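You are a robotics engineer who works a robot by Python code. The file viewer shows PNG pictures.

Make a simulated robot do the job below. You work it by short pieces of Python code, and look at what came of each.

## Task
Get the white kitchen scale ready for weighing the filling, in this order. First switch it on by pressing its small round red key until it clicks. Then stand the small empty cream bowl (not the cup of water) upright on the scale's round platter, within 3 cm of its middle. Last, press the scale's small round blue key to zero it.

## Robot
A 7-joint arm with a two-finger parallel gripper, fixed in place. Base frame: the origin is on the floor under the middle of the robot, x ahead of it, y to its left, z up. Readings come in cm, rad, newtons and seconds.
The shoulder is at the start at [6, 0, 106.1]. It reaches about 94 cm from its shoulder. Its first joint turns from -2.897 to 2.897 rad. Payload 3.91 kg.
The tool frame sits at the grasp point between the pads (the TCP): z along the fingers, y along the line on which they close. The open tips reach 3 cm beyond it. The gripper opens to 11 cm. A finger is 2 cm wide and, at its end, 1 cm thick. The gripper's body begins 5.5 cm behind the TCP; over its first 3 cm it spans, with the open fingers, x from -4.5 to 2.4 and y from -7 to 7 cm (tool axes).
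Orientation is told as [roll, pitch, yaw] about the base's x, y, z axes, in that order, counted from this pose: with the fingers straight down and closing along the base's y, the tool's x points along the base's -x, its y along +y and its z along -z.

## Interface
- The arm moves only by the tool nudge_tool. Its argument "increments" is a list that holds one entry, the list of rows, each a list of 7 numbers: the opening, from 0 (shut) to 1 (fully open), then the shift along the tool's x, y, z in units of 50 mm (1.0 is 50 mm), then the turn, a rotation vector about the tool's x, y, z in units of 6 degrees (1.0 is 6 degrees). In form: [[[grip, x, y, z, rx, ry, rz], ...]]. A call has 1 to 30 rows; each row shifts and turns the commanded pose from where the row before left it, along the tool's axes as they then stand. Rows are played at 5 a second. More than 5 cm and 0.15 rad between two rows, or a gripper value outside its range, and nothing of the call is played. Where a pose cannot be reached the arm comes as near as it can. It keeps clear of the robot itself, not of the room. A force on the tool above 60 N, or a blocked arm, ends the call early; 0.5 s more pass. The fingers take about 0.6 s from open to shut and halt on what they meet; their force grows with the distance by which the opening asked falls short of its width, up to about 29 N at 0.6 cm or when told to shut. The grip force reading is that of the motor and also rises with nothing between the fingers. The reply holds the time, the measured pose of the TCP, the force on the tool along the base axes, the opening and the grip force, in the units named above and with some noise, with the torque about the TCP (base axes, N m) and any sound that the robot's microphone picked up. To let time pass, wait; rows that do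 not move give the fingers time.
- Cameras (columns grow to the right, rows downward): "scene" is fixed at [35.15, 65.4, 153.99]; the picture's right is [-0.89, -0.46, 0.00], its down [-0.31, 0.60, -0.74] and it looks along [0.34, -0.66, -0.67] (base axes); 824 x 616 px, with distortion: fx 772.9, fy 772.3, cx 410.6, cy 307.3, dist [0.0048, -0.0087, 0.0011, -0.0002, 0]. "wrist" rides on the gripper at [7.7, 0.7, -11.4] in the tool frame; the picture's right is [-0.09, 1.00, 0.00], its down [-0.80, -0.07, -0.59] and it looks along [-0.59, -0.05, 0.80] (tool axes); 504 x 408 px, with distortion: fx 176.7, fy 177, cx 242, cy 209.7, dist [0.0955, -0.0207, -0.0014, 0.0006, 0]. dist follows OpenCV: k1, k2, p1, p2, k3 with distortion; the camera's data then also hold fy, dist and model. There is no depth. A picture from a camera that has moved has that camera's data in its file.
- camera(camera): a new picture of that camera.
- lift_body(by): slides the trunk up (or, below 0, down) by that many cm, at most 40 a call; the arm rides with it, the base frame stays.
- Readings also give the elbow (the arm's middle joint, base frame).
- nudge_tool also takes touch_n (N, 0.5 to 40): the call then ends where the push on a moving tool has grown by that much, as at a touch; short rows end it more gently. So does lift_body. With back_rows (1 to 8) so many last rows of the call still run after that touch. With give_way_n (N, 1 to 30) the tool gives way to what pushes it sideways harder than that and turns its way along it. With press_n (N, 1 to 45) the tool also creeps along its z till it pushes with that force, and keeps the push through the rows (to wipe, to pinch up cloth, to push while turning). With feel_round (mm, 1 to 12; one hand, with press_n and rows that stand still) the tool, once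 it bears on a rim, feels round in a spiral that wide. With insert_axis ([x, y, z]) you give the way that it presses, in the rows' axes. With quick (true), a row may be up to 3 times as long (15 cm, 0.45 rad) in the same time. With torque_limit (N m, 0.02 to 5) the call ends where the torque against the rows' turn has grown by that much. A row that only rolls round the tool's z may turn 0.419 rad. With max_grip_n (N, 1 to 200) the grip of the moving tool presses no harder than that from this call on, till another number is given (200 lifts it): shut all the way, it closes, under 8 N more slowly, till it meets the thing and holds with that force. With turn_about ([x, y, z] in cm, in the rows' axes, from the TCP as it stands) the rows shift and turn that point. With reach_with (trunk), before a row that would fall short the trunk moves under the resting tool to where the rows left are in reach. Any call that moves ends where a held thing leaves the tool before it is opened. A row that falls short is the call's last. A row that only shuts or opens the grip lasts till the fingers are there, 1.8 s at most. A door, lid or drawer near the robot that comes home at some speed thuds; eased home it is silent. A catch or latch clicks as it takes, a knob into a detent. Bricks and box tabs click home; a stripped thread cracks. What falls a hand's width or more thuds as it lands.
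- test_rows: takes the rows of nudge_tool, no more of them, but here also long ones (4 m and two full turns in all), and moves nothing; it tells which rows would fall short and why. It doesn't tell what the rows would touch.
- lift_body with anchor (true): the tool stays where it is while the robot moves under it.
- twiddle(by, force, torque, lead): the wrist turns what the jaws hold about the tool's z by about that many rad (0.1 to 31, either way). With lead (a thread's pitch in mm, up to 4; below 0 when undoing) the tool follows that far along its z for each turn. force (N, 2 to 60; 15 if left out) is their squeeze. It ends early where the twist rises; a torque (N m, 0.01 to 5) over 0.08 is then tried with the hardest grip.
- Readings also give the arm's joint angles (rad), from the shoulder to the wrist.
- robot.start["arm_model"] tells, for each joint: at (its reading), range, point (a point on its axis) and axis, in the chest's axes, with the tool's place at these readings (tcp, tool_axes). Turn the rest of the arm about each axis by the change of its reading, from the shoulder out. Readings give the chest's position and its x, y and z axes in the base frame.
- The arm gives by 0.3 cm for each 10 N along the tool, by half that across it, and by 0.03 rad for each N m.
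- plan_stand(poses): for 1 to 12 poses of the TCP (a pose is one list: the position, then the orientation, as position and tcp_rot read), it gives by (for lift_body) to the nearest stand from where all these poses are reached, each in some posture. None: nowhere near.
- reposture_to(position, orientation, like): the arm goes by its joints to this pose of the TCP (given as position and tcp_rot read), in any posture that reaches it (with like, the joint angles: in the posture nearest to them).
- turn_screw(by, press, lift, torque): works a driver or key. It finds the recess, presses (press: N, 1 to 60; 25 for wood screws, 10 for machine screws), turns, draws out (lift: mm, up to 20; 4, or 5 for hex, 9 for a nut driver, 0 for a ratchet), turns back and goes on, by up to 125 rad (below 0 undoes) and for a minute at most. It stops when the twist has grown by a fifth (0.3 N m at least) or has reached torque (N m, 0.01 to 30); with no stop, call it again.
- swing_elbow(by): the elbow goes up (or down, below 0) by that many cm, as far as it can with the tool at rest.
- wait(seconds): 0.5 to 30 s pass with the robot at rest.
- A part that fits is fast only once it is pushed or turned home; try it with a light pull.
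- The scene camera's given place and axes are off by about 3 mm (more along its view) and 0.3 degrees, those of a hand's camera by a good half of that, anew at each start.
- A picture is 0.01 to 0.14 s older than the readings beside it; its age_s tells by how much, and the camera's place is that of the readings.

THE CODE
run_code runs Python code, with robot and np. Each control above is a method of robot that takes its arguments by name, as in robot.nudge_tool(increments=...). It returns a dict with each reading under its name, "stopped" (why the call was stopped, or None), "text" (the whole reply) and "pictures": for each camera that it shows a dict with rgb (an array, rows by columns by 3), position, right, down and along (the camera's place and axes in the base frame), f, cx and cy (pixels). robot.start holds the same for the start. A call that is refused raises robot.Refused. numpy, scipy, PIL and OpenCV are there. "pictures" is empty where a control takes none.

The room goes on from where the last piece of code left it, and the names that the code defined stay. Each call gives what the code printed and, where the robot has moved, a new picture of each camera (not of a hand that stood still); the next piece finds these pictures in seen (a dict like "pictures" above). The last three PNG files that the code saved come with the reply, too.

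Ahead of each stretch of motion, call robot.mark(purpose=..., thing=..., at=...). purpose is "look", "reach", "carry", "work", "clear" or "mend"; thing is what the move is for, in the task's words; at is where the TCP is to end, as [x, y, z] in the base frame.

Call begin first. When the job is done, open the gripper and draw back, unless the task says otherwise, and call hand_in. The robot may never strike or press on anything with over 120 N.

Request:
begin()

```text
The code runs in /workdir/runs/start0.
time_s: 0.0
position: [50.44, -6.79, 110.55]
tcp_rot: [0.0, 0.001, 0.0]
force: [-0.5, -0.4, 0.0]
torque: [-0.01, 0.02, 0.01]
opening: 11.0
finger_force: 0.1
joint angles: [0.089, 0.211, -0.072, 1.796, 0.016, 1.134, -0.166]
elbow: [17.57, -1.26, 142.68]
trunk travel left (down, up): [-50.6, 10.4]
chest position: [0.08, -0.0, 106.13]
chest axes: [[1.0, 0.0, 0.0], [0.0, 1.0, -0.0001], [0.0, 0.0001, 1.0]]
at 0 s; pictures: scene, wrist
```

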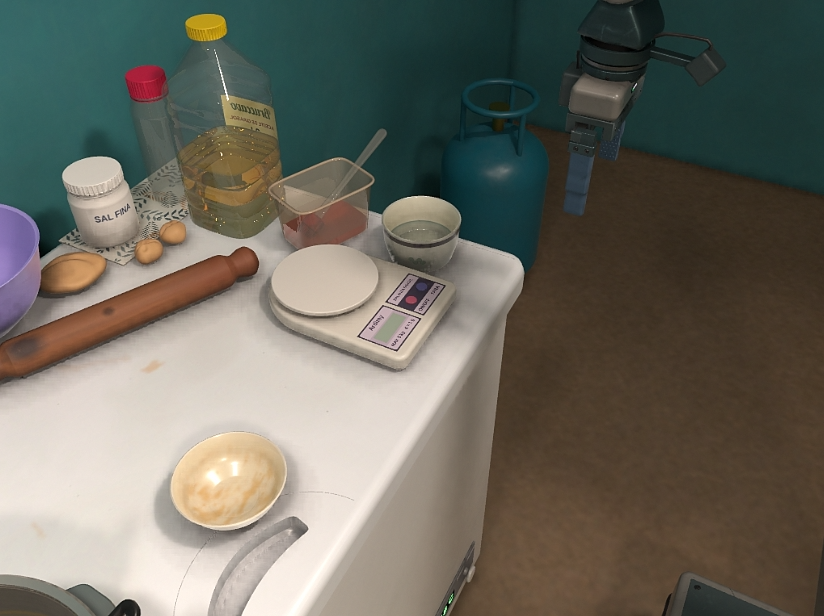

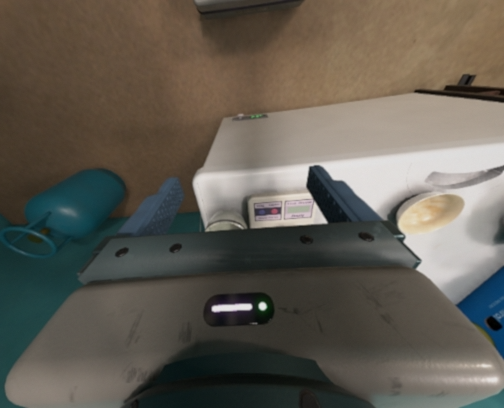

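```python
import cv2, numpy as np
from PIL import Image
S=robot.start
print(S.keys())
for k,v in S['pictures'].items():
    print(k,{a:(b if a!='rgb' else b.shape) for a,b in v.items()})
print(S['arm_model'])
def crop(p,x0,y0,x1,y1,s,name):
    im=Image.fromarray(p['rgb'][y0:y1,x0:x1].astype(np.uint8)).resize(((x1-x0)*s,(y1-y0)*s),Image.BICUBIC); im.save(name)
sc0=S['pictures']['scene']; wr0=S['pictures']['wrist']
crop(sc0,250,180,490,380,5,'a.png')
crop(wr0,190,150,350,250,7,'b.png')
crop(sc0,150,410,330,560,6,'c.png')
```

```text
dict_keys(['stopped', 'text', 'time_s', 'position', 'tcp_rot', 'force', 'torque', 'opening', 'finger_force', 'joint angles', 'elbow', 'trunk travel left (down, up)', 'chest position', 'chest axes', 'pictures', 'arm_model'])
scene {'position': array([ 35.15,  65.4 , 153.99]), 'right': array([-0.8883, -0.4593,  0.    ]), 'down': array([-0.3087,  0.597 , -0.7405]), 'along': array([ 0.3401, -0.6578, -0.6721]), 'f': 772.9, 'cx': 410.6, 'cy': 307.3, 'fy': 772.3, 'dist': array([ 0.0048, -0.0087,  0.0011, -0.0002,  0.    ]), 'model': 'radial', 'age_s': 0.127, 'rgb': (616, 824, 3)}
wrist {'position': array([ 42.75,  -6.08, 122.02]), 'right': array([8.740e-02, 9.962e-01, 7.000e-04]), 'down': array([ 0.8014, -0.0706,  0.594 ]), 'along': array([ 0.5918, -0.0513, -0.8044]), 'f': 176.7, 'cx': 242.0, 'cy': 209.7, 'fy': 177.0, 'dist': array([ 0.0955, -0.0207, -0.0014,  0.0006,  0.    ]), 'model': 'radial', 'age_s': 0.118, 'rgb': (408, 504, 3)}
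{'at': [0.08884, 0.21118, -0.07121, 1.79682, 0.01658, 1.13429, -0.16563], 'range': [[-2.86234, 2.86234], [-1.46608, 2.05949], [-2.56563, 2.56563], [0.03491, 2.56563], [-2.86234, 2.86234], [-2.00713, 2.00713], [-3.00197, 3.00197]], 'point': [[6.0, -0.01, -15.99], [6.0, -0.01, 0.01], [8.37, -0.22, 11.15], [17.57, -1.31, 36.37], [29.17, -3.18, 35.06], [50.45, -6.74, 25.0], [50.45, -6.74, 18.0]], 'axis': [[0.0, 0.0001, -1.0], [0.0887, 0.9961, 0.0001], [0.2087, -0.0187, 0.9778], [0.1579, 0.9873, -0.0149], [0.8939, -0.1493, -0.4228], [0.1648, 0.9863, 0.0001], [0.0001, 0.0001, -1.0]], 'slides': [False, False, False, False, False, False, False], 'tcp': [50.45, -6.74, 4.5], 'tool_axes': [[-1.0, 0.0, -0.0001], [0.0, 1.0, 0.0001], [0.0001, 0.0001, -1.0]]}
at 0 s; pictures: a.png, b.png, c.png
```

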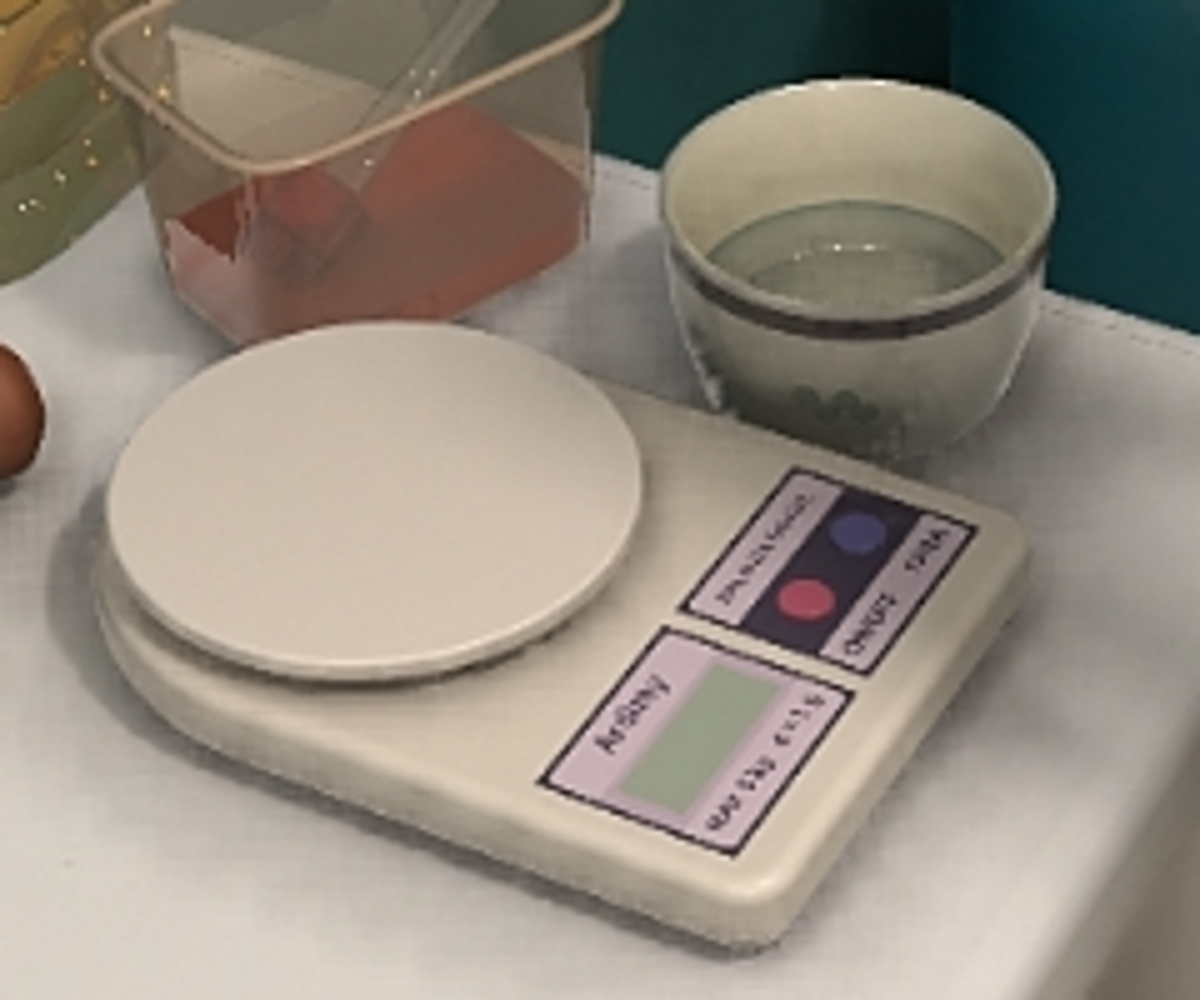

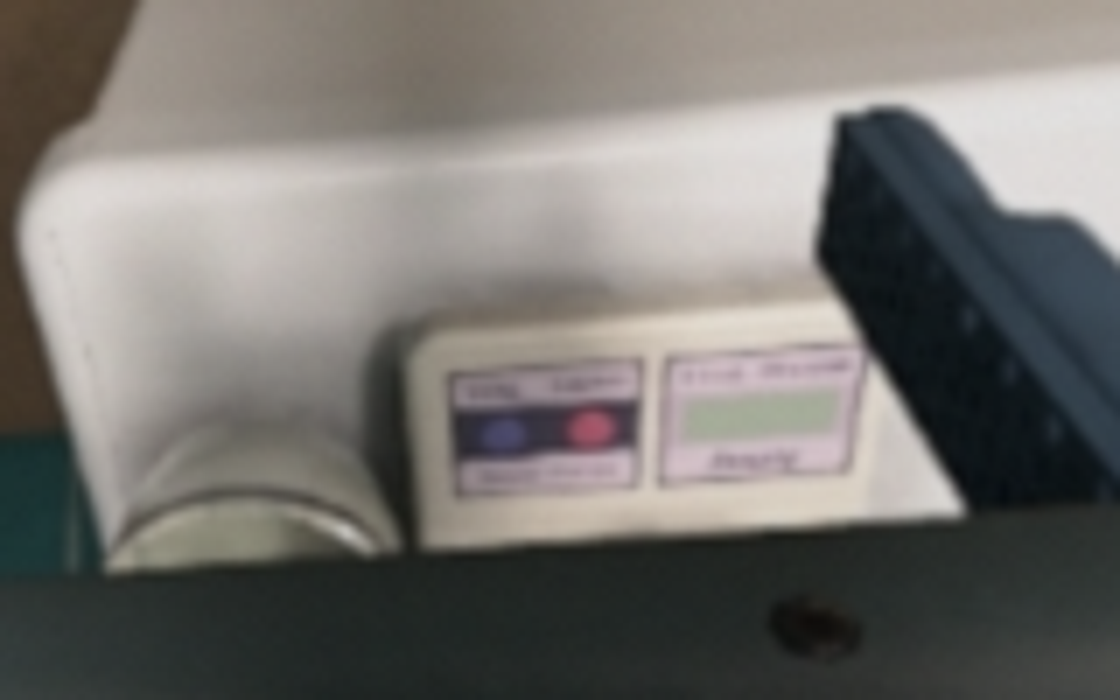

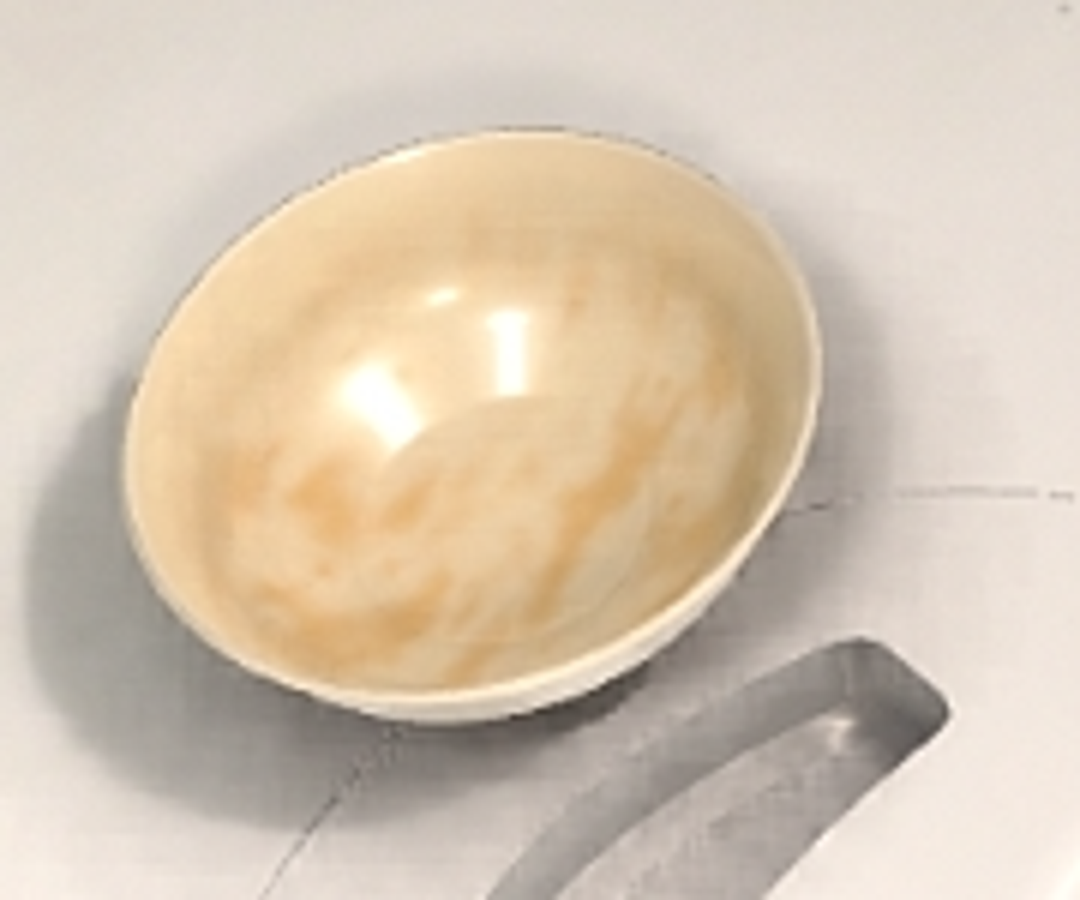

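```python
from scipy.optimize import least_squares
from scipy.spatial.transform import Rotation as Rot
def KD(p): return np.array([[p['f'],0,p['cx']],[0,p['fy'],p['cy']],[0,0,1.]]),np.array(p['dist'],float)
def Rc(p): return np.array([p['right'],p['down'],p['along']],float)
def ray(p,uv):
    K,D=KD(p)
    n=cv2.undistortPointsIter(np.array([[uv]],float),K,D,None,None,(cv2.TERM_CRITERIA_COUNT+cv2.TERM_CRITERIA_EPS,100,1e-9))[0,0]
    d=Rc(p).T@np.array([n[0],n[1],1]); return np.array(p['position'],float),d/np.linalg.norm(d)
def proj(p,X):
    K,D=KD(p); X=np.atleast_2d(np.array(X,float))
    c=(X-np.array(p['position']))@Rc(p).T
    return cv2.projectPoints(c.reshape(-1,1,3),np.zeros(3),np.zeros(3),K,D)[0][:,0]
def tri(obs):
    A=np.zeros((3,3));b=np.zeros(3);rs=[ray(p,uv) for p,uv in obs]
    for o,d in rs:
        M=np.eye(3)-np.outer(d,d);A+=M;b+=M@o
    X=np.linalg.solve(A,b)
    return X,[round(float(np.linalg.norm(np.cross(X-o,d))),2) for o,d in rs]
def onz(p,uv,z):
    o,d=ray(p,uv); return o+d*(z-o[2])/d[2]
def un(x0,y0,s): return lambda X,Y:(x0+(X+.5)/s-.5,y0+(Y+.5)/s-.5)
a=un(250,180,5);b=un(190,150,7);c=un(150,410,6)
np.set_printoptions(precision=2,suppress=True)
for n,pa,pb in [('red',(806,598),(591,428)),('blue',(857,534),(502,434)),('c1',(977,526),(450,373)),('c2',(794,467),(457,497)),('c3',(866,677),(644,358)),('c4',(680,609),(637,487)),('d1',(855,691),(668,357)),('d2',(665,627),(660,485)),('d3',(735,855),(866,346)),('d4',(539,782),(848,474))]:
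    print(n,*tri([(sc0,a(*pa)),(wr0,b(*pb))]))
crop(wr0,380,160,504,260,8,'b.png')
```

```text
red [69.13 -0.62 87.81] [0.18, 0.18]
blue [69.21 -3.67 87.65] [0.16, 0.16]
c1 [66.49 -5.35 87.69] [0.19, 0.19]
c2 [71.96 -5.36 87.63] [0.17, 0.17]
c3 [66.53  1.1  87.58] [0.18, 0.18]
c4 [71.94  1.08 87.69] [0.12, 0.12]
d1 [66.46  1.85 87.74] [0.18, 0.18]
d2 [71.93  1.89 87.7 ] [0.14, 0.14]
d3 [66.55  8.19 87.66] [0.09, 0.09]
d4 [71.89  8.33 87.79] [0.13, 0.13]
at 0 s; pictures: b.png
```

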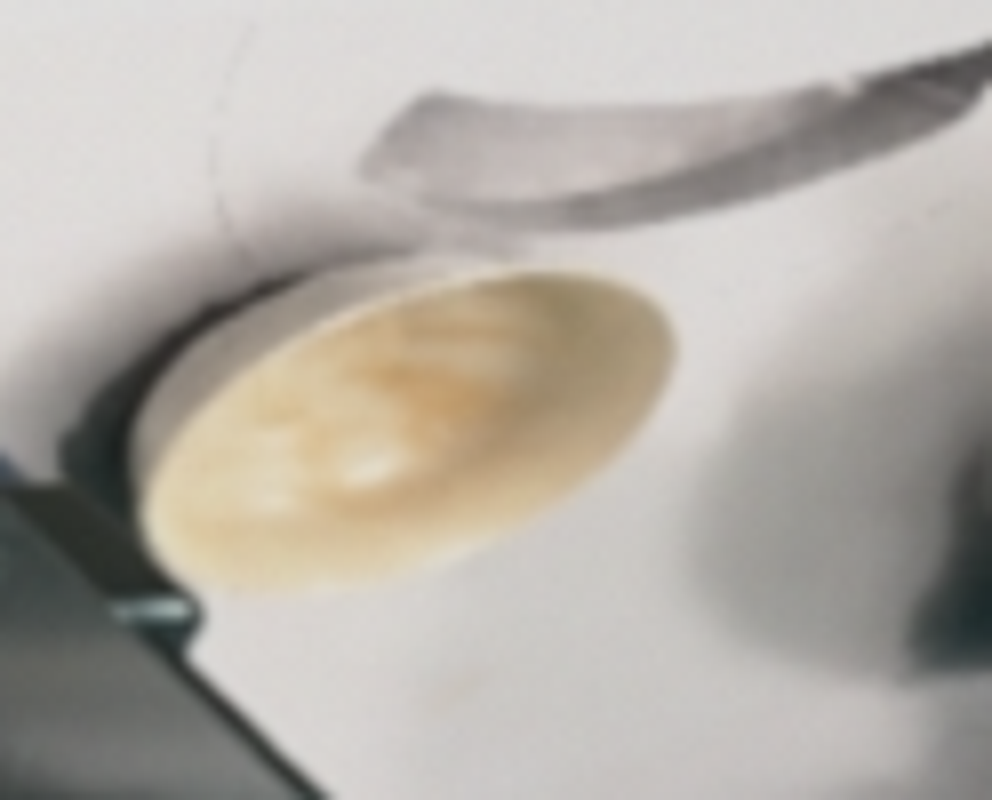

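```python
b2=un(380,160,8)
rim_s=[c(*p) for p in [(530,128),(400,152),(280,208),(180,302),(128,420),(126,500),(165,595),(250,672),(400,706),(520,690),(650,630),(760,535),(815,420),(820,340),(790,250),(720,180),(620,137)]]
rim_w=[b2(*p) for p in [(540,268),(620,282),(676,340),(655,410),(570,490),(450,558),(320,596),(240,598),(175,575),(141,520),(160,465),(230,385),(330,318),(440,280)]]
def fitc(obs,x0,fixz=None):
    def f(q):
        z=q[2] if fixz is None else fixz
        r=[]
        for p,pts in obs:
            for uv in pts:
                X=onz(p,uv,z); r.append(np.hypot(X[0]-q[0],X[1]-q[1])-q[3])
        return r
    s=least_squares(f,x0); return s.x,np.std(s.fun)
print('bowl',fitc([(sc0,rim_s),(wr0,rim_w)],[70,30,90,6]))
for z in (88,89,90,91): print(z,fitc([(sc0,rim_s)],[70,30,z,6],z),fitc([(wr0,rim_w)],[70,30,z,6],z))
print('handle',tri([(sc0,c(862,637)),(wr0,b2(358,170))]),tri([(sc0,c(950,712)),(wr0,b2(428,90))]))
plat=[a(*p) for p in [(390,321),(290,333),(200,375),(130,445),(108,510),(130,575),(200,635),(300,665),(380,668),(480,648),(570,597),(630,530),(641,470),(620,410),(560,360),(480,329)]]
for z in (88.5,89,89.5,90): print('plat',z,fitc([(sc0,plat)],[80,0,z,7],z))
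cup=[a(*p) for p in [(850,78),(760,92),(690,135),(661,195),(690,260),(770,305),(860,320),(950,305),(1030,255),(1056,195),(1020,130),(940,90)]]
for z in (91,92,93,94): print('cup',z,fitc([(sc0,cup)],[80,0,z,7],z))
print(fitc([(sc0,cup),(wr0,[b(*p) for p in [(112,565),(160,520),(240,497),(310,508),(370,548)]])],[72,-12,93,5]))
bot=[c(*p) for p in [(385,465),(440,420),(520,397),(600,410),(655,480),(645,550),(590,615),(500,640)]]
for z in (85,85.5,86): print('bot',z,fitc([(sc0,bot)],[70,30,z,3],z))
```

```text
bowl (array([72.47, 32.77, 89.04,  5.76]), np.float64(0.14047581370867607))
88 (array([73.24, 32.21, 87.54,  5.86]), np.float64(0.034586782829294956)) (array([73.21, 34.04, 88.  ,  5.93]), np.float64(0.0809008856413273))
89 (array([72.66, 32.71, 89.  ,  5.77]), np.float64(0.034062661256977454)) (array([ 72.32,  32.86, 204.39,   5.76]), np.float64(0.07852284678591703))
90 (array([72.08, 33.22, 90.  ,  5.68]), np.float64(0.03353853968158624)) (array([71.42, 31.68, 90.  ,  5.59]), np.float64(0.07614480819133945))
91 (array([71.51, 33.72, 91.  ,  5.59]), np.float64(0.033014418106495864)) (array([ 70.53,  30.5 , -27.82,   5.41]), np.float64(0.07376676886905696))
handle (array([65.84, 31.75, 85.21]), [0.19, 0.19]) (array([63.65, 32.29, 85.21]), [0.26, 0.26])
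plat 88.5 (array([81.1 ,  1.15, 88.62,  7.05]), np.float64(0.07564327369792048))
plat 89 (array([80.75,  1.64, 89.46,  7.  ]), np.float64(0.07506575595686947))
plat 89.5 (array([80.39,  2.13, 89.62,  6.94]), np.float64(0.07448823821633103))
plat 90 (array([ 80.04,   2.62, 210.59,   6.89]), np.float64(0.07391072047527918))
cup 91 (array([ 74.18, -13.28,  91.  ,   5.59]), np.float64(0.09351310804861761))
cup 92 (array([ 73.56, -12.03,  84.99,   5.5 ]), np.float64(0.09202853769589392))
cup 93 (array([ 72.94, -10.78,  93.48,   5.41]), np.float64(0.09054396671734258))
cup 94 (array([72.32, -9.53, 94.  ,  5.33]), np.float64(0.08905939598197182))
(array([ 73.85, -12.77,  91.4 ,   5.59]), np.float64(0.14612413557606949))
bot 85 (array([72.96, 32.4 , 85.  ,  2.55]), np.float64(0.040983443936490505))
bot 85.5 (array([72.68, 32.63, 85.5 ,  2.53]), np.float64(0.04068641941087317))
bot 86 (array([72.41, 32.87, 87.72,  2.51]), np.float64(0.040389394888035404))
at 0 s; pictures: none, as the robot has not moved
```

```python
from scipy.spatial.transform import Slerp
from scipy.interpolate import CubicSpline
R0=np.diag([-1.,1,-1])
def Rof(rpy): return Rot.from_euler('xyz',rpy).as_matrix()@R0
def rpyof(R): return Rot.from_matrix(R@R0.T).as_euler('xyz')
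def pose(r): return np.array(r['position'],float),Rof(r['tcp_rot'])
def rows_from(p,R,seq):
    rows=[]
    for q,Q,g in seq:
        d=R.T@(q-p)/5; w=Rot.from_matrix(R.T@Q).as_rotvec()/np.radians(6)
        rows.append([float(np.clip(g,0,1)),*map(float,d),*map(float,w)]); p,R=q,Q
    return rows
def ease(t): return 0.5-0.5*np.cos(np.pi*np.clip(t,0,1))
def bez(P,t):
    P=[np.array(x,float) for x in P]
    while len(P)>1: P=[(1-t)*u+t*v for u,v in zip(P[:-1],P[1:])]
    return P[0]
def path(P,Ra,Rb,ga,gb,n,rw=(0,1),gw=(0,1)):
    sl=Slerp([0,1],Rot.from_matrix([Ra,Rb])); seq=[]
    for i in range(1,n+1):
        t=i/n
        seq.append((bez(P,ease(t)),sl(ease((t-rw[0])/(rw[1]-rw[0]))).as_matrix(),ga+(gb-ga)*np.clip((t-gw[0])/(gw[1]-gw[0]),0,1)))
    return seq
p,R=pose(S)
red=np.array([69.15,-0.62,87.8]); tgt=red+[0,0,5.5]
rows=rows_from(p,R,path([p,[62,-3,108],tgt+[0,0,7],tgt],R,R0,1,0,12,gw=(0,.7)))
print(robot.test_rows(increments=[rows])['text'])
robot.mark(purpose='reach',thing='red key of the scale',at=tgt.tolist())
r=robot.nudge_tool(increments=[rows]); print(r['text'])
```

```text
every row is in reach
time_s: 2.8
position: [69.25, -0.49, 93.3]
tcp_rot: [-0.002, -0.004, 0.0]
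force: [0.2, 0.1, -0.7]
torque: [-0.01, -0.01, 0.02]
opening: 0.02
finger_force: 22.4
joint angles: [-0.009, 0.85, -0.031, 1.25, 0.028, 1.038, -0.024]
elbow: [37.08, 0.2, 128.29]
joints allow a turn about the tool's z of: [3.491, -3.491]
trunk travel left (down, up): [-50.6, 10.4]
chest position: [0.08, -0.0, 106.13]
chest axes: [[1.0, 0.0, 0.0], [0.0, 1.0, -0.0001], [0.0, 0.0001, 1.0]]
at 3 s; pictures: scene, wrist
```

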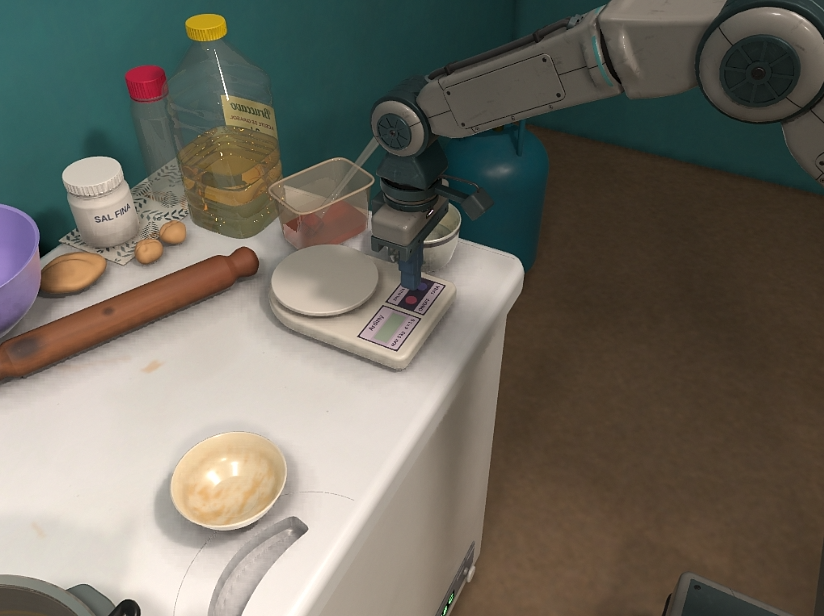

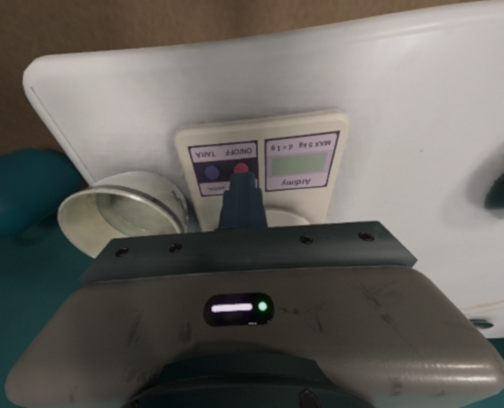

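```python
wr1=seen['wrist'];sc1=seen['scene']
def crop2(p,x0,y0,x1,y1,s,name,pts=()):
    im=np.array(Image.fromarray(p['rgb'][y0:y1,x0:x1].astype(np.uint8)).resize(((x1-x0)*s,(y1-y0)*s),Image.BICUBIC))
    for X in pts:
        u,v=proj(p,X)[0]; cv2.circle(im,(int(round((u-x0+.5)*s-.5)),int(round((v-y0+.5)*s-.5))),3,(0,255,0),-1)
    Image.fromarray(im).save(name)
p,R=pose(r)
tips=[p+R@[sx,sy,3] for sx in(-1,1) for sy in (-1,1)]
crop2(wr1,175,120,345,220,7,'a.png',[red,[69.21,-3.67,87.7]]+tips)
crop2(sc1,370,245,460,335,10,'b.png',[red,[69.21,-3.67,87.7]]+tips)
print(wr1['position'])
```

```text
[ 61.52   0.21 104.83]
at 3 s; pictures: a.png, b.png
```

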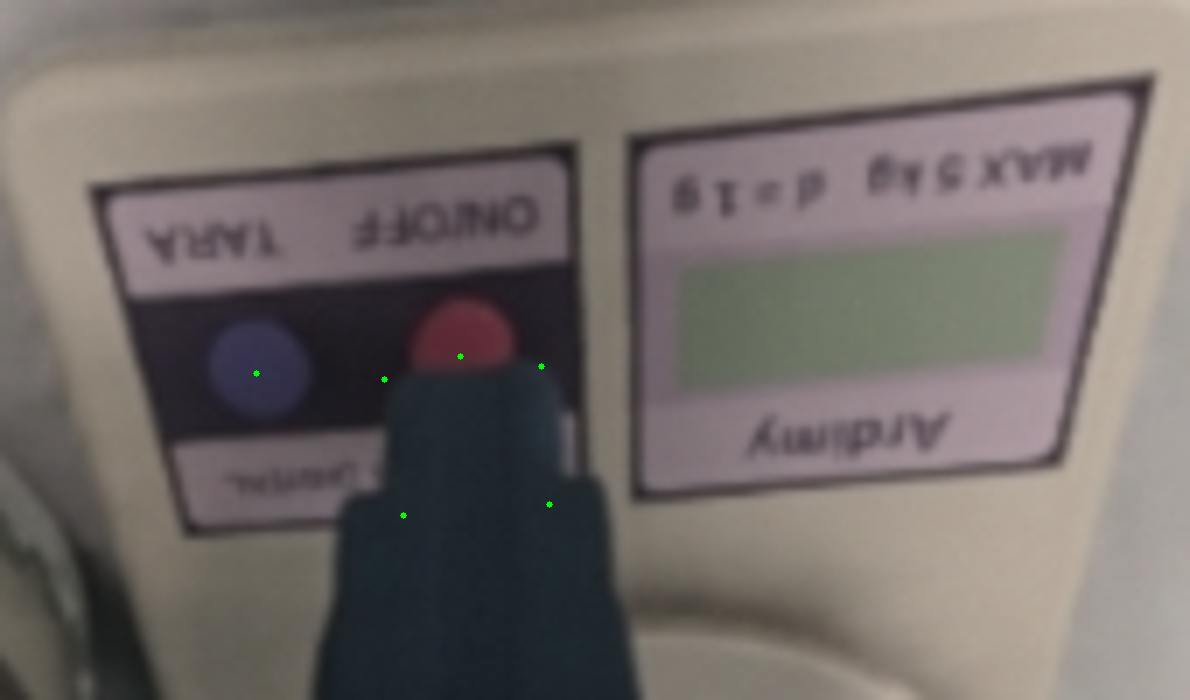

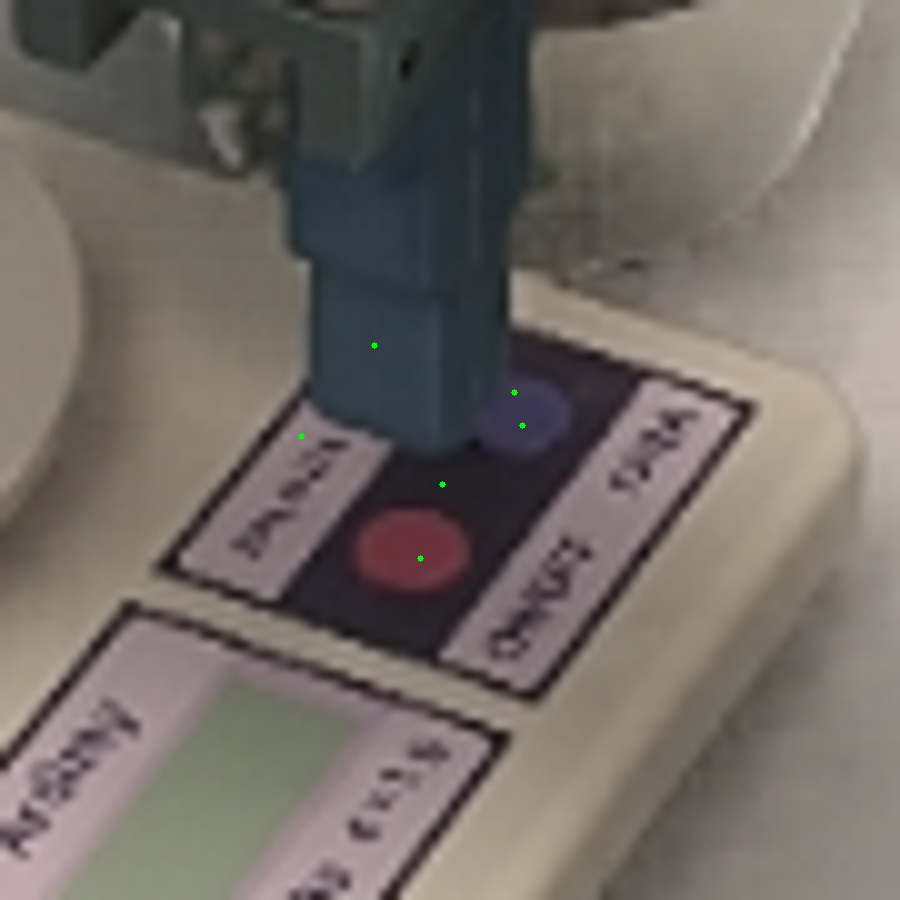

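```python
def press(r,key,force=6,fast=(0.5,0.5,0.5,0.4),n=16,step=0.1,back=(1.0,1.5)):
    p,R=pose(r); seq=[]; z=p[2]
    for i,d in enumerate(fast):
        z-=d; t=(i+1)/len(fast); seq.append((np.array([*(p[:2]*(1-t)+key[:2]*t),z]),R,0))
    for i in range(n):
        z-=step; seq.append((np.array([*key[:2],z]),R,0))
    for d in back:
        z+=d; seq.append((np.array([*key[:2],z]),R,0))
    return robot.nudge_tool(increments=[rows_from(p,R,seq)],touch_n=force,back_rows=len(back))
red=np.array([69.13,-0.57,87.7])
robot.mark(purpose='work',thing='red key of the scale',at=(red+[0,0,2.8]).tolist())
r=press(r,red); print(r['text'])
```

```text
time_s: 7.3
position: [69.1, -0.44, 93.06]
tcp_rot: [-0.002, -0.004, 0.0]
force: [0.7, -0.3, 0.8]
torque: [-0.01, 0.01, 0.01]
opening: 0.02
finger_force: 22.7
joint angles: [-0.009, 0.85, -0.03, 1.262, 0.026, 1.026, -0.024]
elbow: [37.06, 0.08, 128.2]
joints allow a turn about the tool's z of: [3.491, -3.491]
a touch in row 16; it went on from row 21
trunk travel left (down, up): [-50.6, 10.4]
chest position: [0.08, -0.0, 106.13]
chest axes: [[1.0, 0.0, -0.0001], [0.0, 1.0, -0.0001], [0.0001, 0.0001, 1.0]]
heard: click
at 7 s; pictures: scene, wrist
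```

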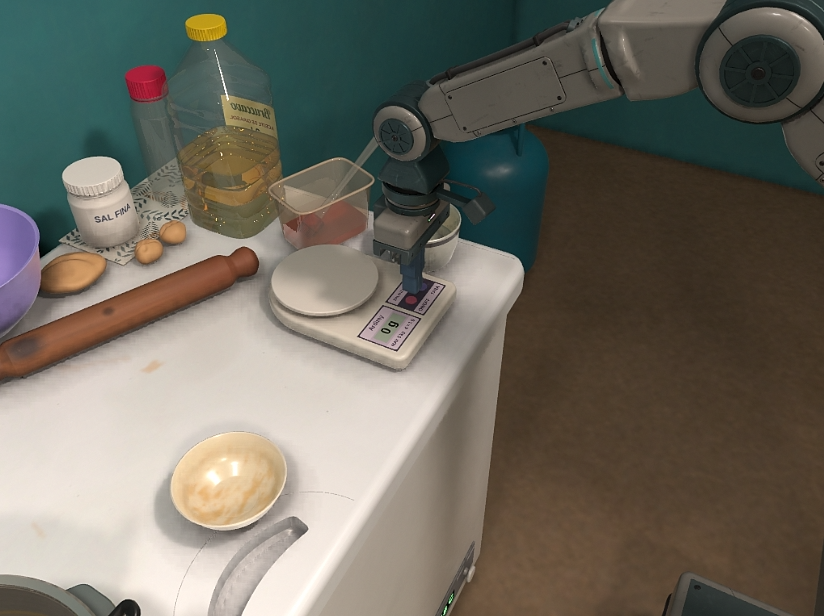

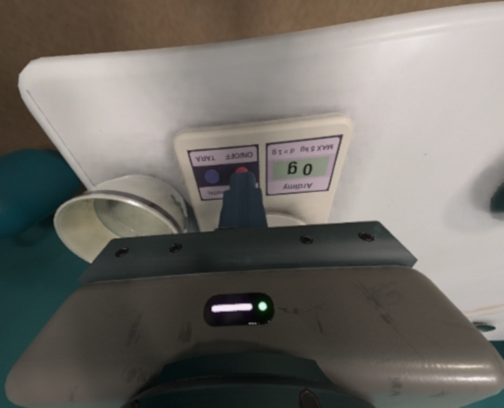

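```python
zs=np.arange(85,89.1,0.5)
print(zs)
for pic,cen,pts in [(wr0,(72.32,32.86),[b2(*q) for q in [(130,460),(150,385),(200,335),(280,290),(350,262),(430,252)]]),(sc0,(72.66,32.71),[c(*q) for q in [(330,708),(440,727),(540,712),(620,675),(690,620)]])]:
    for uv in pts: print(np.array([np.linalg.norm(onz(pic,uv,z)[:2]-cen) for z in zs]))
for z in (90,95,100): print('pot handle',onz(sc0,(135,605),z),onz(sc0,(85,588),z))
def Rg(yaw,tilt):
    # lean the fingers toward the bowl's middle (along tool y's horizontal direction)
    Rb=Rof([0,0,np.radians(yaw)]); u=Rb[:,1]*np.sign(Rb[0,1])
    ax=np.cross([0,0,-1.],u)
    return Rot.from_rotvec(ax*np.radians(tilt)).as_matrix()@Rb,u
for yaw in (-90,-70,90):
    Q,u=Rg(yaw,22); print(yaw,u,Q[:,2],rpyof(Q))
    print(robot.plan_stand(poses=[[*(np.array([72.5,32.8,90.3])-6.1*u),*rpyof(Q)],[*(np.array([80.7,1.5,94])-6.1*u),*rpyof(Q)],[*(np.array([80.7,1.5,100])-6.1*u),*rpyof(Q)]])['text'])
```

```text
[85.  85.5 86.  86.5 87.  87.5 88.  88.5 89. ]
[4.31 4.3  4.38 4.56 4.83 5.17 5.56 6.01 6.49]
[3.21 3.66 4.15 4.68 5.24 5.8  6.38 6.97 7.57]
[2.88 3.49 4.11 4.73 5.35 5.97 6.58 7.21 7.83]
[2.96 3.5  4.07 4.66 5.25 5.85 6.45 7.06 7.67]
[3.55 3.9  4.31 4.78 5.28 5.81 6.35 6.91 7.49]
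[4.27 4.33 4.5  4.75 5.07 5.45 5.89 6.36 6.86]
[4.18 4.35 4.54 4.75 4.97 5.21 5.46 5.72 5.98]
[3.76 4.05 4.34 4.65 4.95 5.26 5.57 5.89 6.21]
[3.59 3.93 4.26 4.59 4.93 5.26 5.6  5.93 6.26]
[3.56 3.88 4.2  4.52 4.85 5.17 5.5  5.83 6.16]
[3.72 3.96 4.23 4.5  4.78 5.07 5.36 5.66 5.97]
pot handle [71.1  47.69 90.  ] [76.09 48.51 90.  ]
pot handle [68.29 49.08 95.  ] [72.89 49.83 95.  ]
pot handle [ 65.48  50.46 100.  ] [ 69.69  51.15 100.  ]
-90 [1. 0. 0.] [ 0.37  0.   -0.93] [ 0.38  0.   -1.57]
by: 10.0
-70 [0.94 0.34 0.  ] [ 0.35  0.13 -0.93] [ 0.38  0.   -1.22]
by: 10.0
90 [ 1. -0. -0.] [ 0.37 -0.   -0.93] [-0.38  0.    1.57]
by: 10.0
at 7 s; pictures: scene, wrist
```

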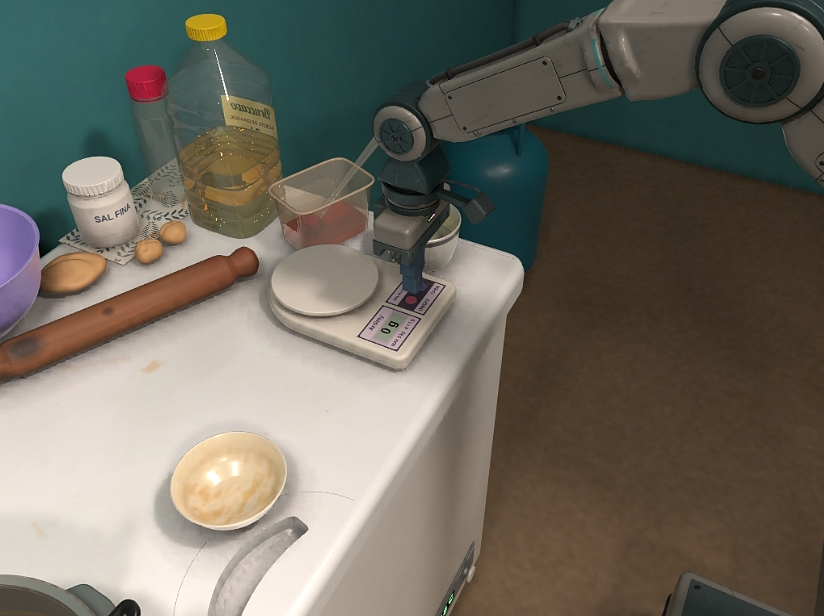

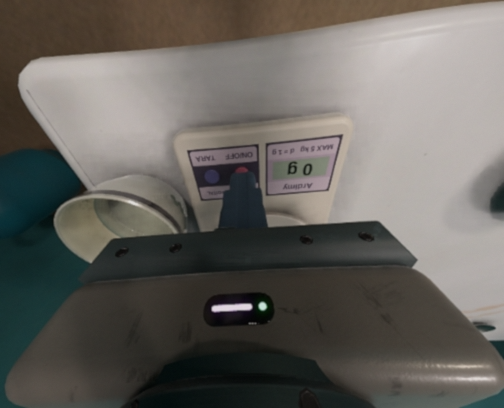

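```python
p,R=pose(r)
for yaw in (-90,-70,-50):
    Q,u=Rg(yaw,23)
    G=np.array([72.5,32.8,90.0])-6.1*u; Pl=np.array([80.7,1.5,93.8])-6.1*u
    seq=[(G-6*Q[:,2],Q,.4),(G,Q,.4),(G+[0,0,8],Q,.4),(Pl+[0,0,4],Q,.4),(Pl,Q,.4),(Pl-5*Q[:,2],Q,.4),(np.array([69.2,-3.6,94]),Rof([0,0,np.radians(yaw)]),0),(np.array([69.2,-3.6,90.3]),Rof([0,0,np.radians(yaw)]),0)]
    print(yaw,robot.test_rows(increments=[rows_from(p,R,seq)])['text'])
    print([robot.plan_stand(poses=[[*q,*rpyof(W)]])['text'] for q,W,g in seq])
```

```text
-90 every row is in reach
['by: 0.0', 'by: 0.0', 'by: 10.0', 'by: 10.0', 'by: 0.0', 'by: 10.0', 'by: 0.0', 'by: 0.0']
-70 every row is in reach
['by: 0.0', 'by: 0.0', 'by: 10.0', 'by: 10.0', 'by: 0.0', 'by: 10.0', 'by: 0.0', 'by: 0.0']
-50 every row is in reach
['by: 0.0', 'by: 0.0', 'by: 10.0', 'by: 10.0', 'by: 0.0', 'by: 10.0', 'by: 0.0', 'by: 0.0']
at 7 s; pictures: scene, wrist
```

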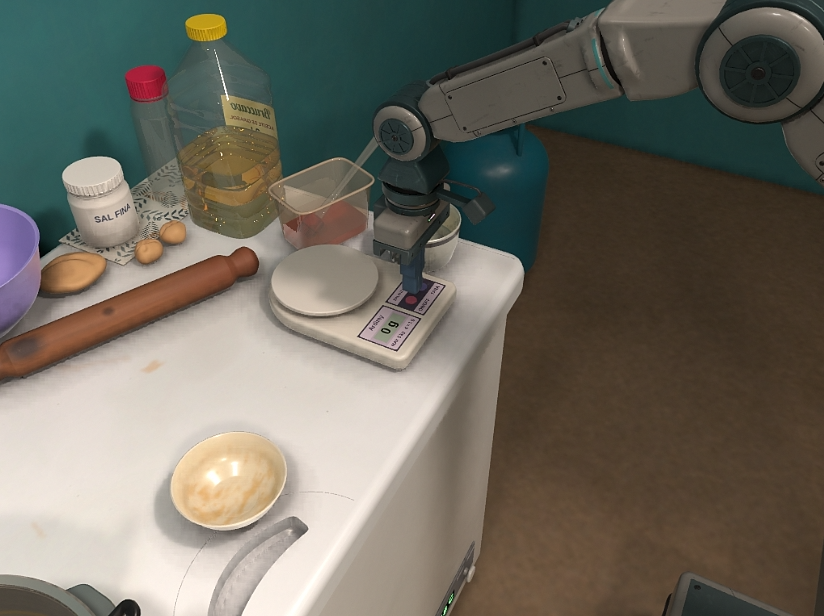

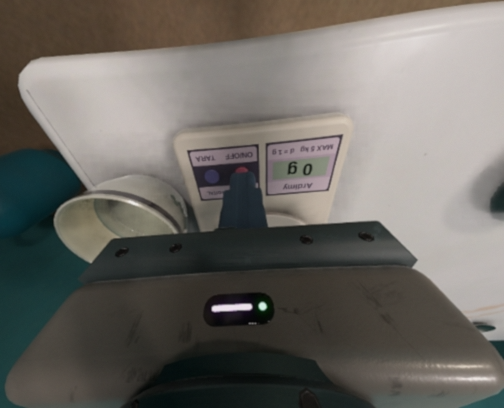

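```python
Q,u=Rg(-70,23)
bowl=np.array([72.45,32.8,88.95])
G=bowl-5.62*u-0.8*Q[:,2]; pre=G-5*Q[:,2]
p,R=pose(r)
rows=rows_from(p,R,path([p,p+[-1,5,7],pre-6*Q[:,2]+[0,-3,0],pre],R,Q,0,0.3,16,gw=(.3,.8)))
print(np.abs(np.array(rows)).max(0),np.linalg.norm(np.array(rows)[:,4:],axis=1).max()*np.radians(6))
robot.mark(purpose='reach',thing='small empty cream bowl',at=pre.tolist())
r=robot.nudge_tool(increments=[rows]); print(r['text'],pre,rpyof(Q))
```

```text
[0.3  0.54 0.61 0.21 0.33 0.22 1.12] 0.12463677857867278
time_s: 11.1
position: [65.1, 30.12, 94.46]
tcp_rot: [0.398, 0.004, -1.22]
force: [0.8, 0.0, -0.7]
torque: [0.02, -0.02, 0.0]
opening: 3.31
finger_force: 0.0
joint angles: [-0.689, 0.759, -0.314, 1.487, 0.309, 0.543, 1.485]
elbow: [28.66, 17.47, 131.17]
joints allow a turn about the tool's z of: [1.92, -5.411]
trunk travel left (down, up): [-50.6, 10.4]
chest position: [0.09, -0.0, 106.13]
chest axes: [[1.0, 0.0, -0.0001], [0.0, 1.0, -0.0001], [0.0001, 0.0001, 1.0]] [65.04 30.1  94.29] [ 0.4   0.   -1.22]
at 11 s; pictures: scene, wrist
```

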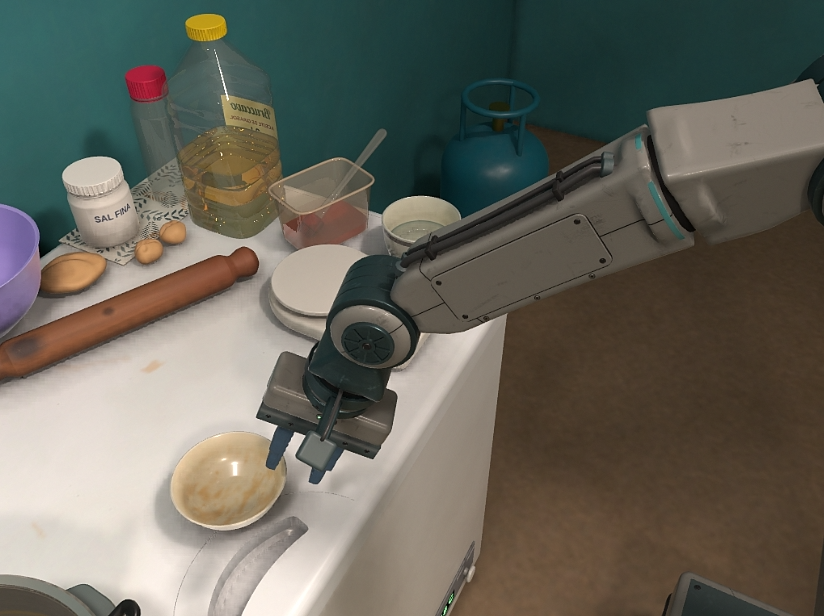

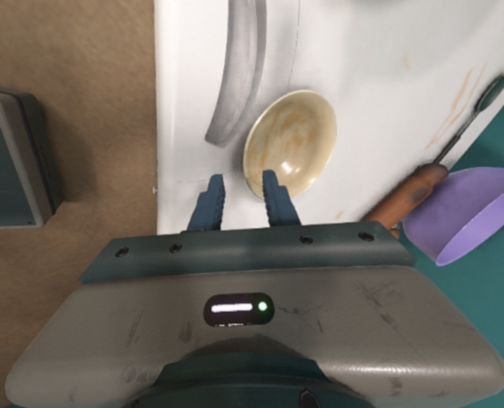

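```python
wr2=seen['wrist'];sc2=seen['scene']
def circ(cn,rad,n=24): return [np.array(cn)+rad*np.array([np.cos(t),np.sin(t),0]) for t in np.linspace(0,2*np.pi,n,endpoint=False)]
crop2(wr2,195,75,355,215,7,'a.png',circ(bowl,5.76))
```

```text
at 11 s; pictures: a.png
```

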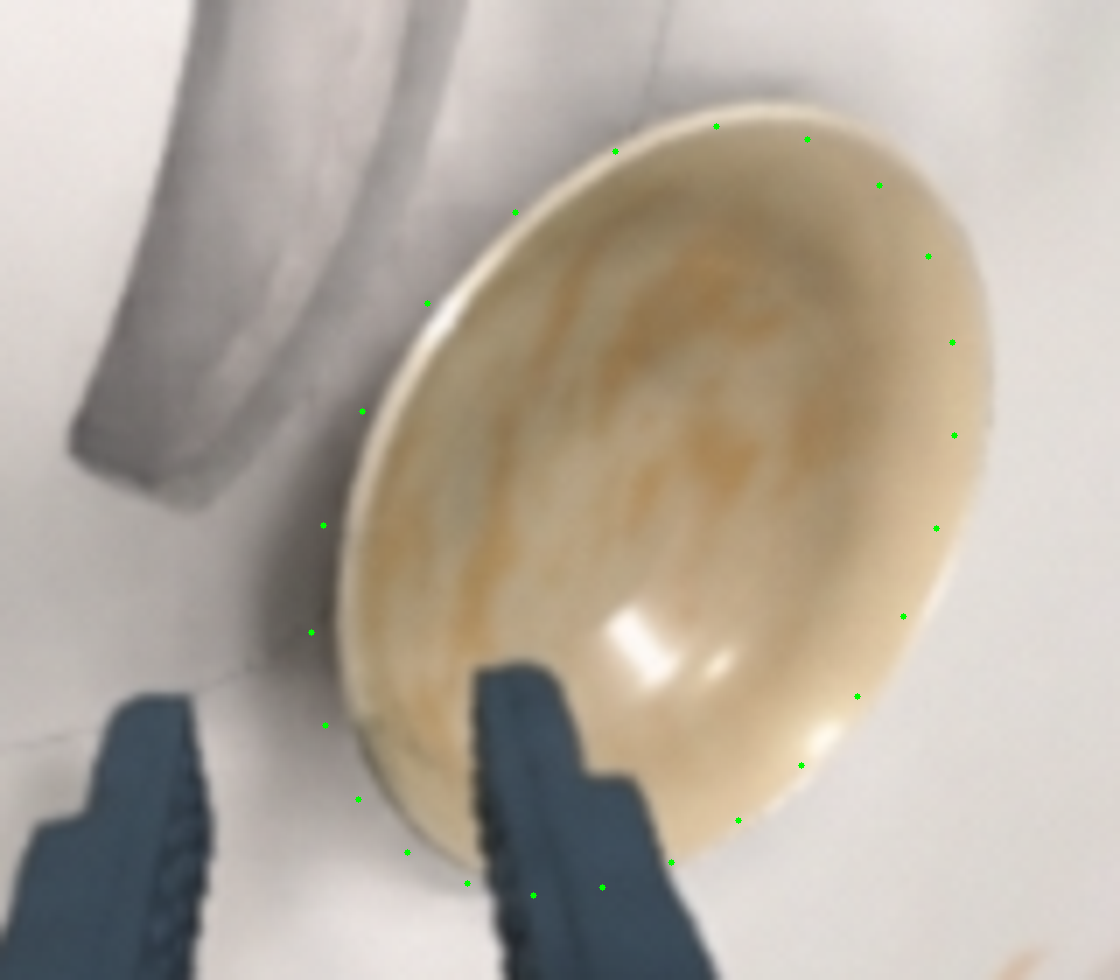

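```python
e=un(195,75,7)
rim2=[e(*q) for q in [(770,99),(690,113),(600,160),(510,230),(430,318),(370,425),(340,540),(337,650),(360,755),(410,832),(460,868),(690,858),(770,808),(850,730),(920,630),(972,510),(993,390),(982,275),(940,188),(860,120)]]
print(fitc([(wr2,rim2),(wr0,rim_w)],[72,33,89,5.8]))
print(fitc([(wr2,rim2),(sc0,rim_s)],[72,33,89,5.8]))
print(fitc([(wr2,rim2),(sc0,rim_s),(wr0,rim_w)],[72,33,89,5.8]))
for z in (88.5,88.8,89,89.3): print(z,fitc([(wr2,rim2)],[72,33,z,5.8],z))
print(tri([(wr2,e(68,445)),(wr0,b2(428,90))]),tri([(wr2,e(68,445)),(sc0,c(950,712))]))
p,R=pose(r)
for uv in [(190,697),(474,671)]:
    o,d=ray(wr2,e(*uv)); o=R.T@(o-p); d=R.T@d; print(o+d*(3-o[2])/d[2], o+d*(1-o[0])/d[0])
w=robot.camera(camera='wrist')['pictures']['wrist']; print(w['position'],wr2['position'],w['along'],wr2['along'])
crop2(w,195,75,355,215,7,'a.png',circ(bowl,5.76))
crop2(sc2,240,410,360,510,9,'b.png',[p+R@[sx,sy,3] for sx in(-1,1) for sy in (-2.65,-1.65,1.65,2.65)])
```

```text
(array([72.76, 33.03, 88.87,  5.86]), np.float64(0.2088223008214142))
(array([72.28, 33.11, 89.69,  5.67]), np.float64(0.06445772683958984))
(array([72.62, 32.88, 89.04,  5.81]), np.float64(0.2003235513440086))
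88.5 (array([73.29, 32.96, 88.5 ,  6.06]), np.float64(0.041422127015560146))
88.8 (array([73.04, 33.01, 89.03,  5.95]), np.float64(0.04068464109325468))
89 (array([72.87, 33.05, 89.84,  5.88]), np.float64(0.04019298378077979))
89.3 (array([72.61, 33.1 , 89.3 ,  5.77]), np.float64(0.03945549785620395))
(array([63.84, 32.58, 84.85]), [0.26, 0.26]) (array([63.7 , 32.65, 86.02]), [0.11, 0.11])
[ 0.94 -1.66  3.  ] [ 1.   -1.64  2.88]
[0.99 1.92 3.  ] [1.   1.91 2.97]
[ 58.99  35.93 105.35] [ 58.99  35.93 105.35] [ 0.45 -0.46 -0.76] [ 0.45 -0.46 -0.76]
at 11 s; pictures: a.png, b.png
```

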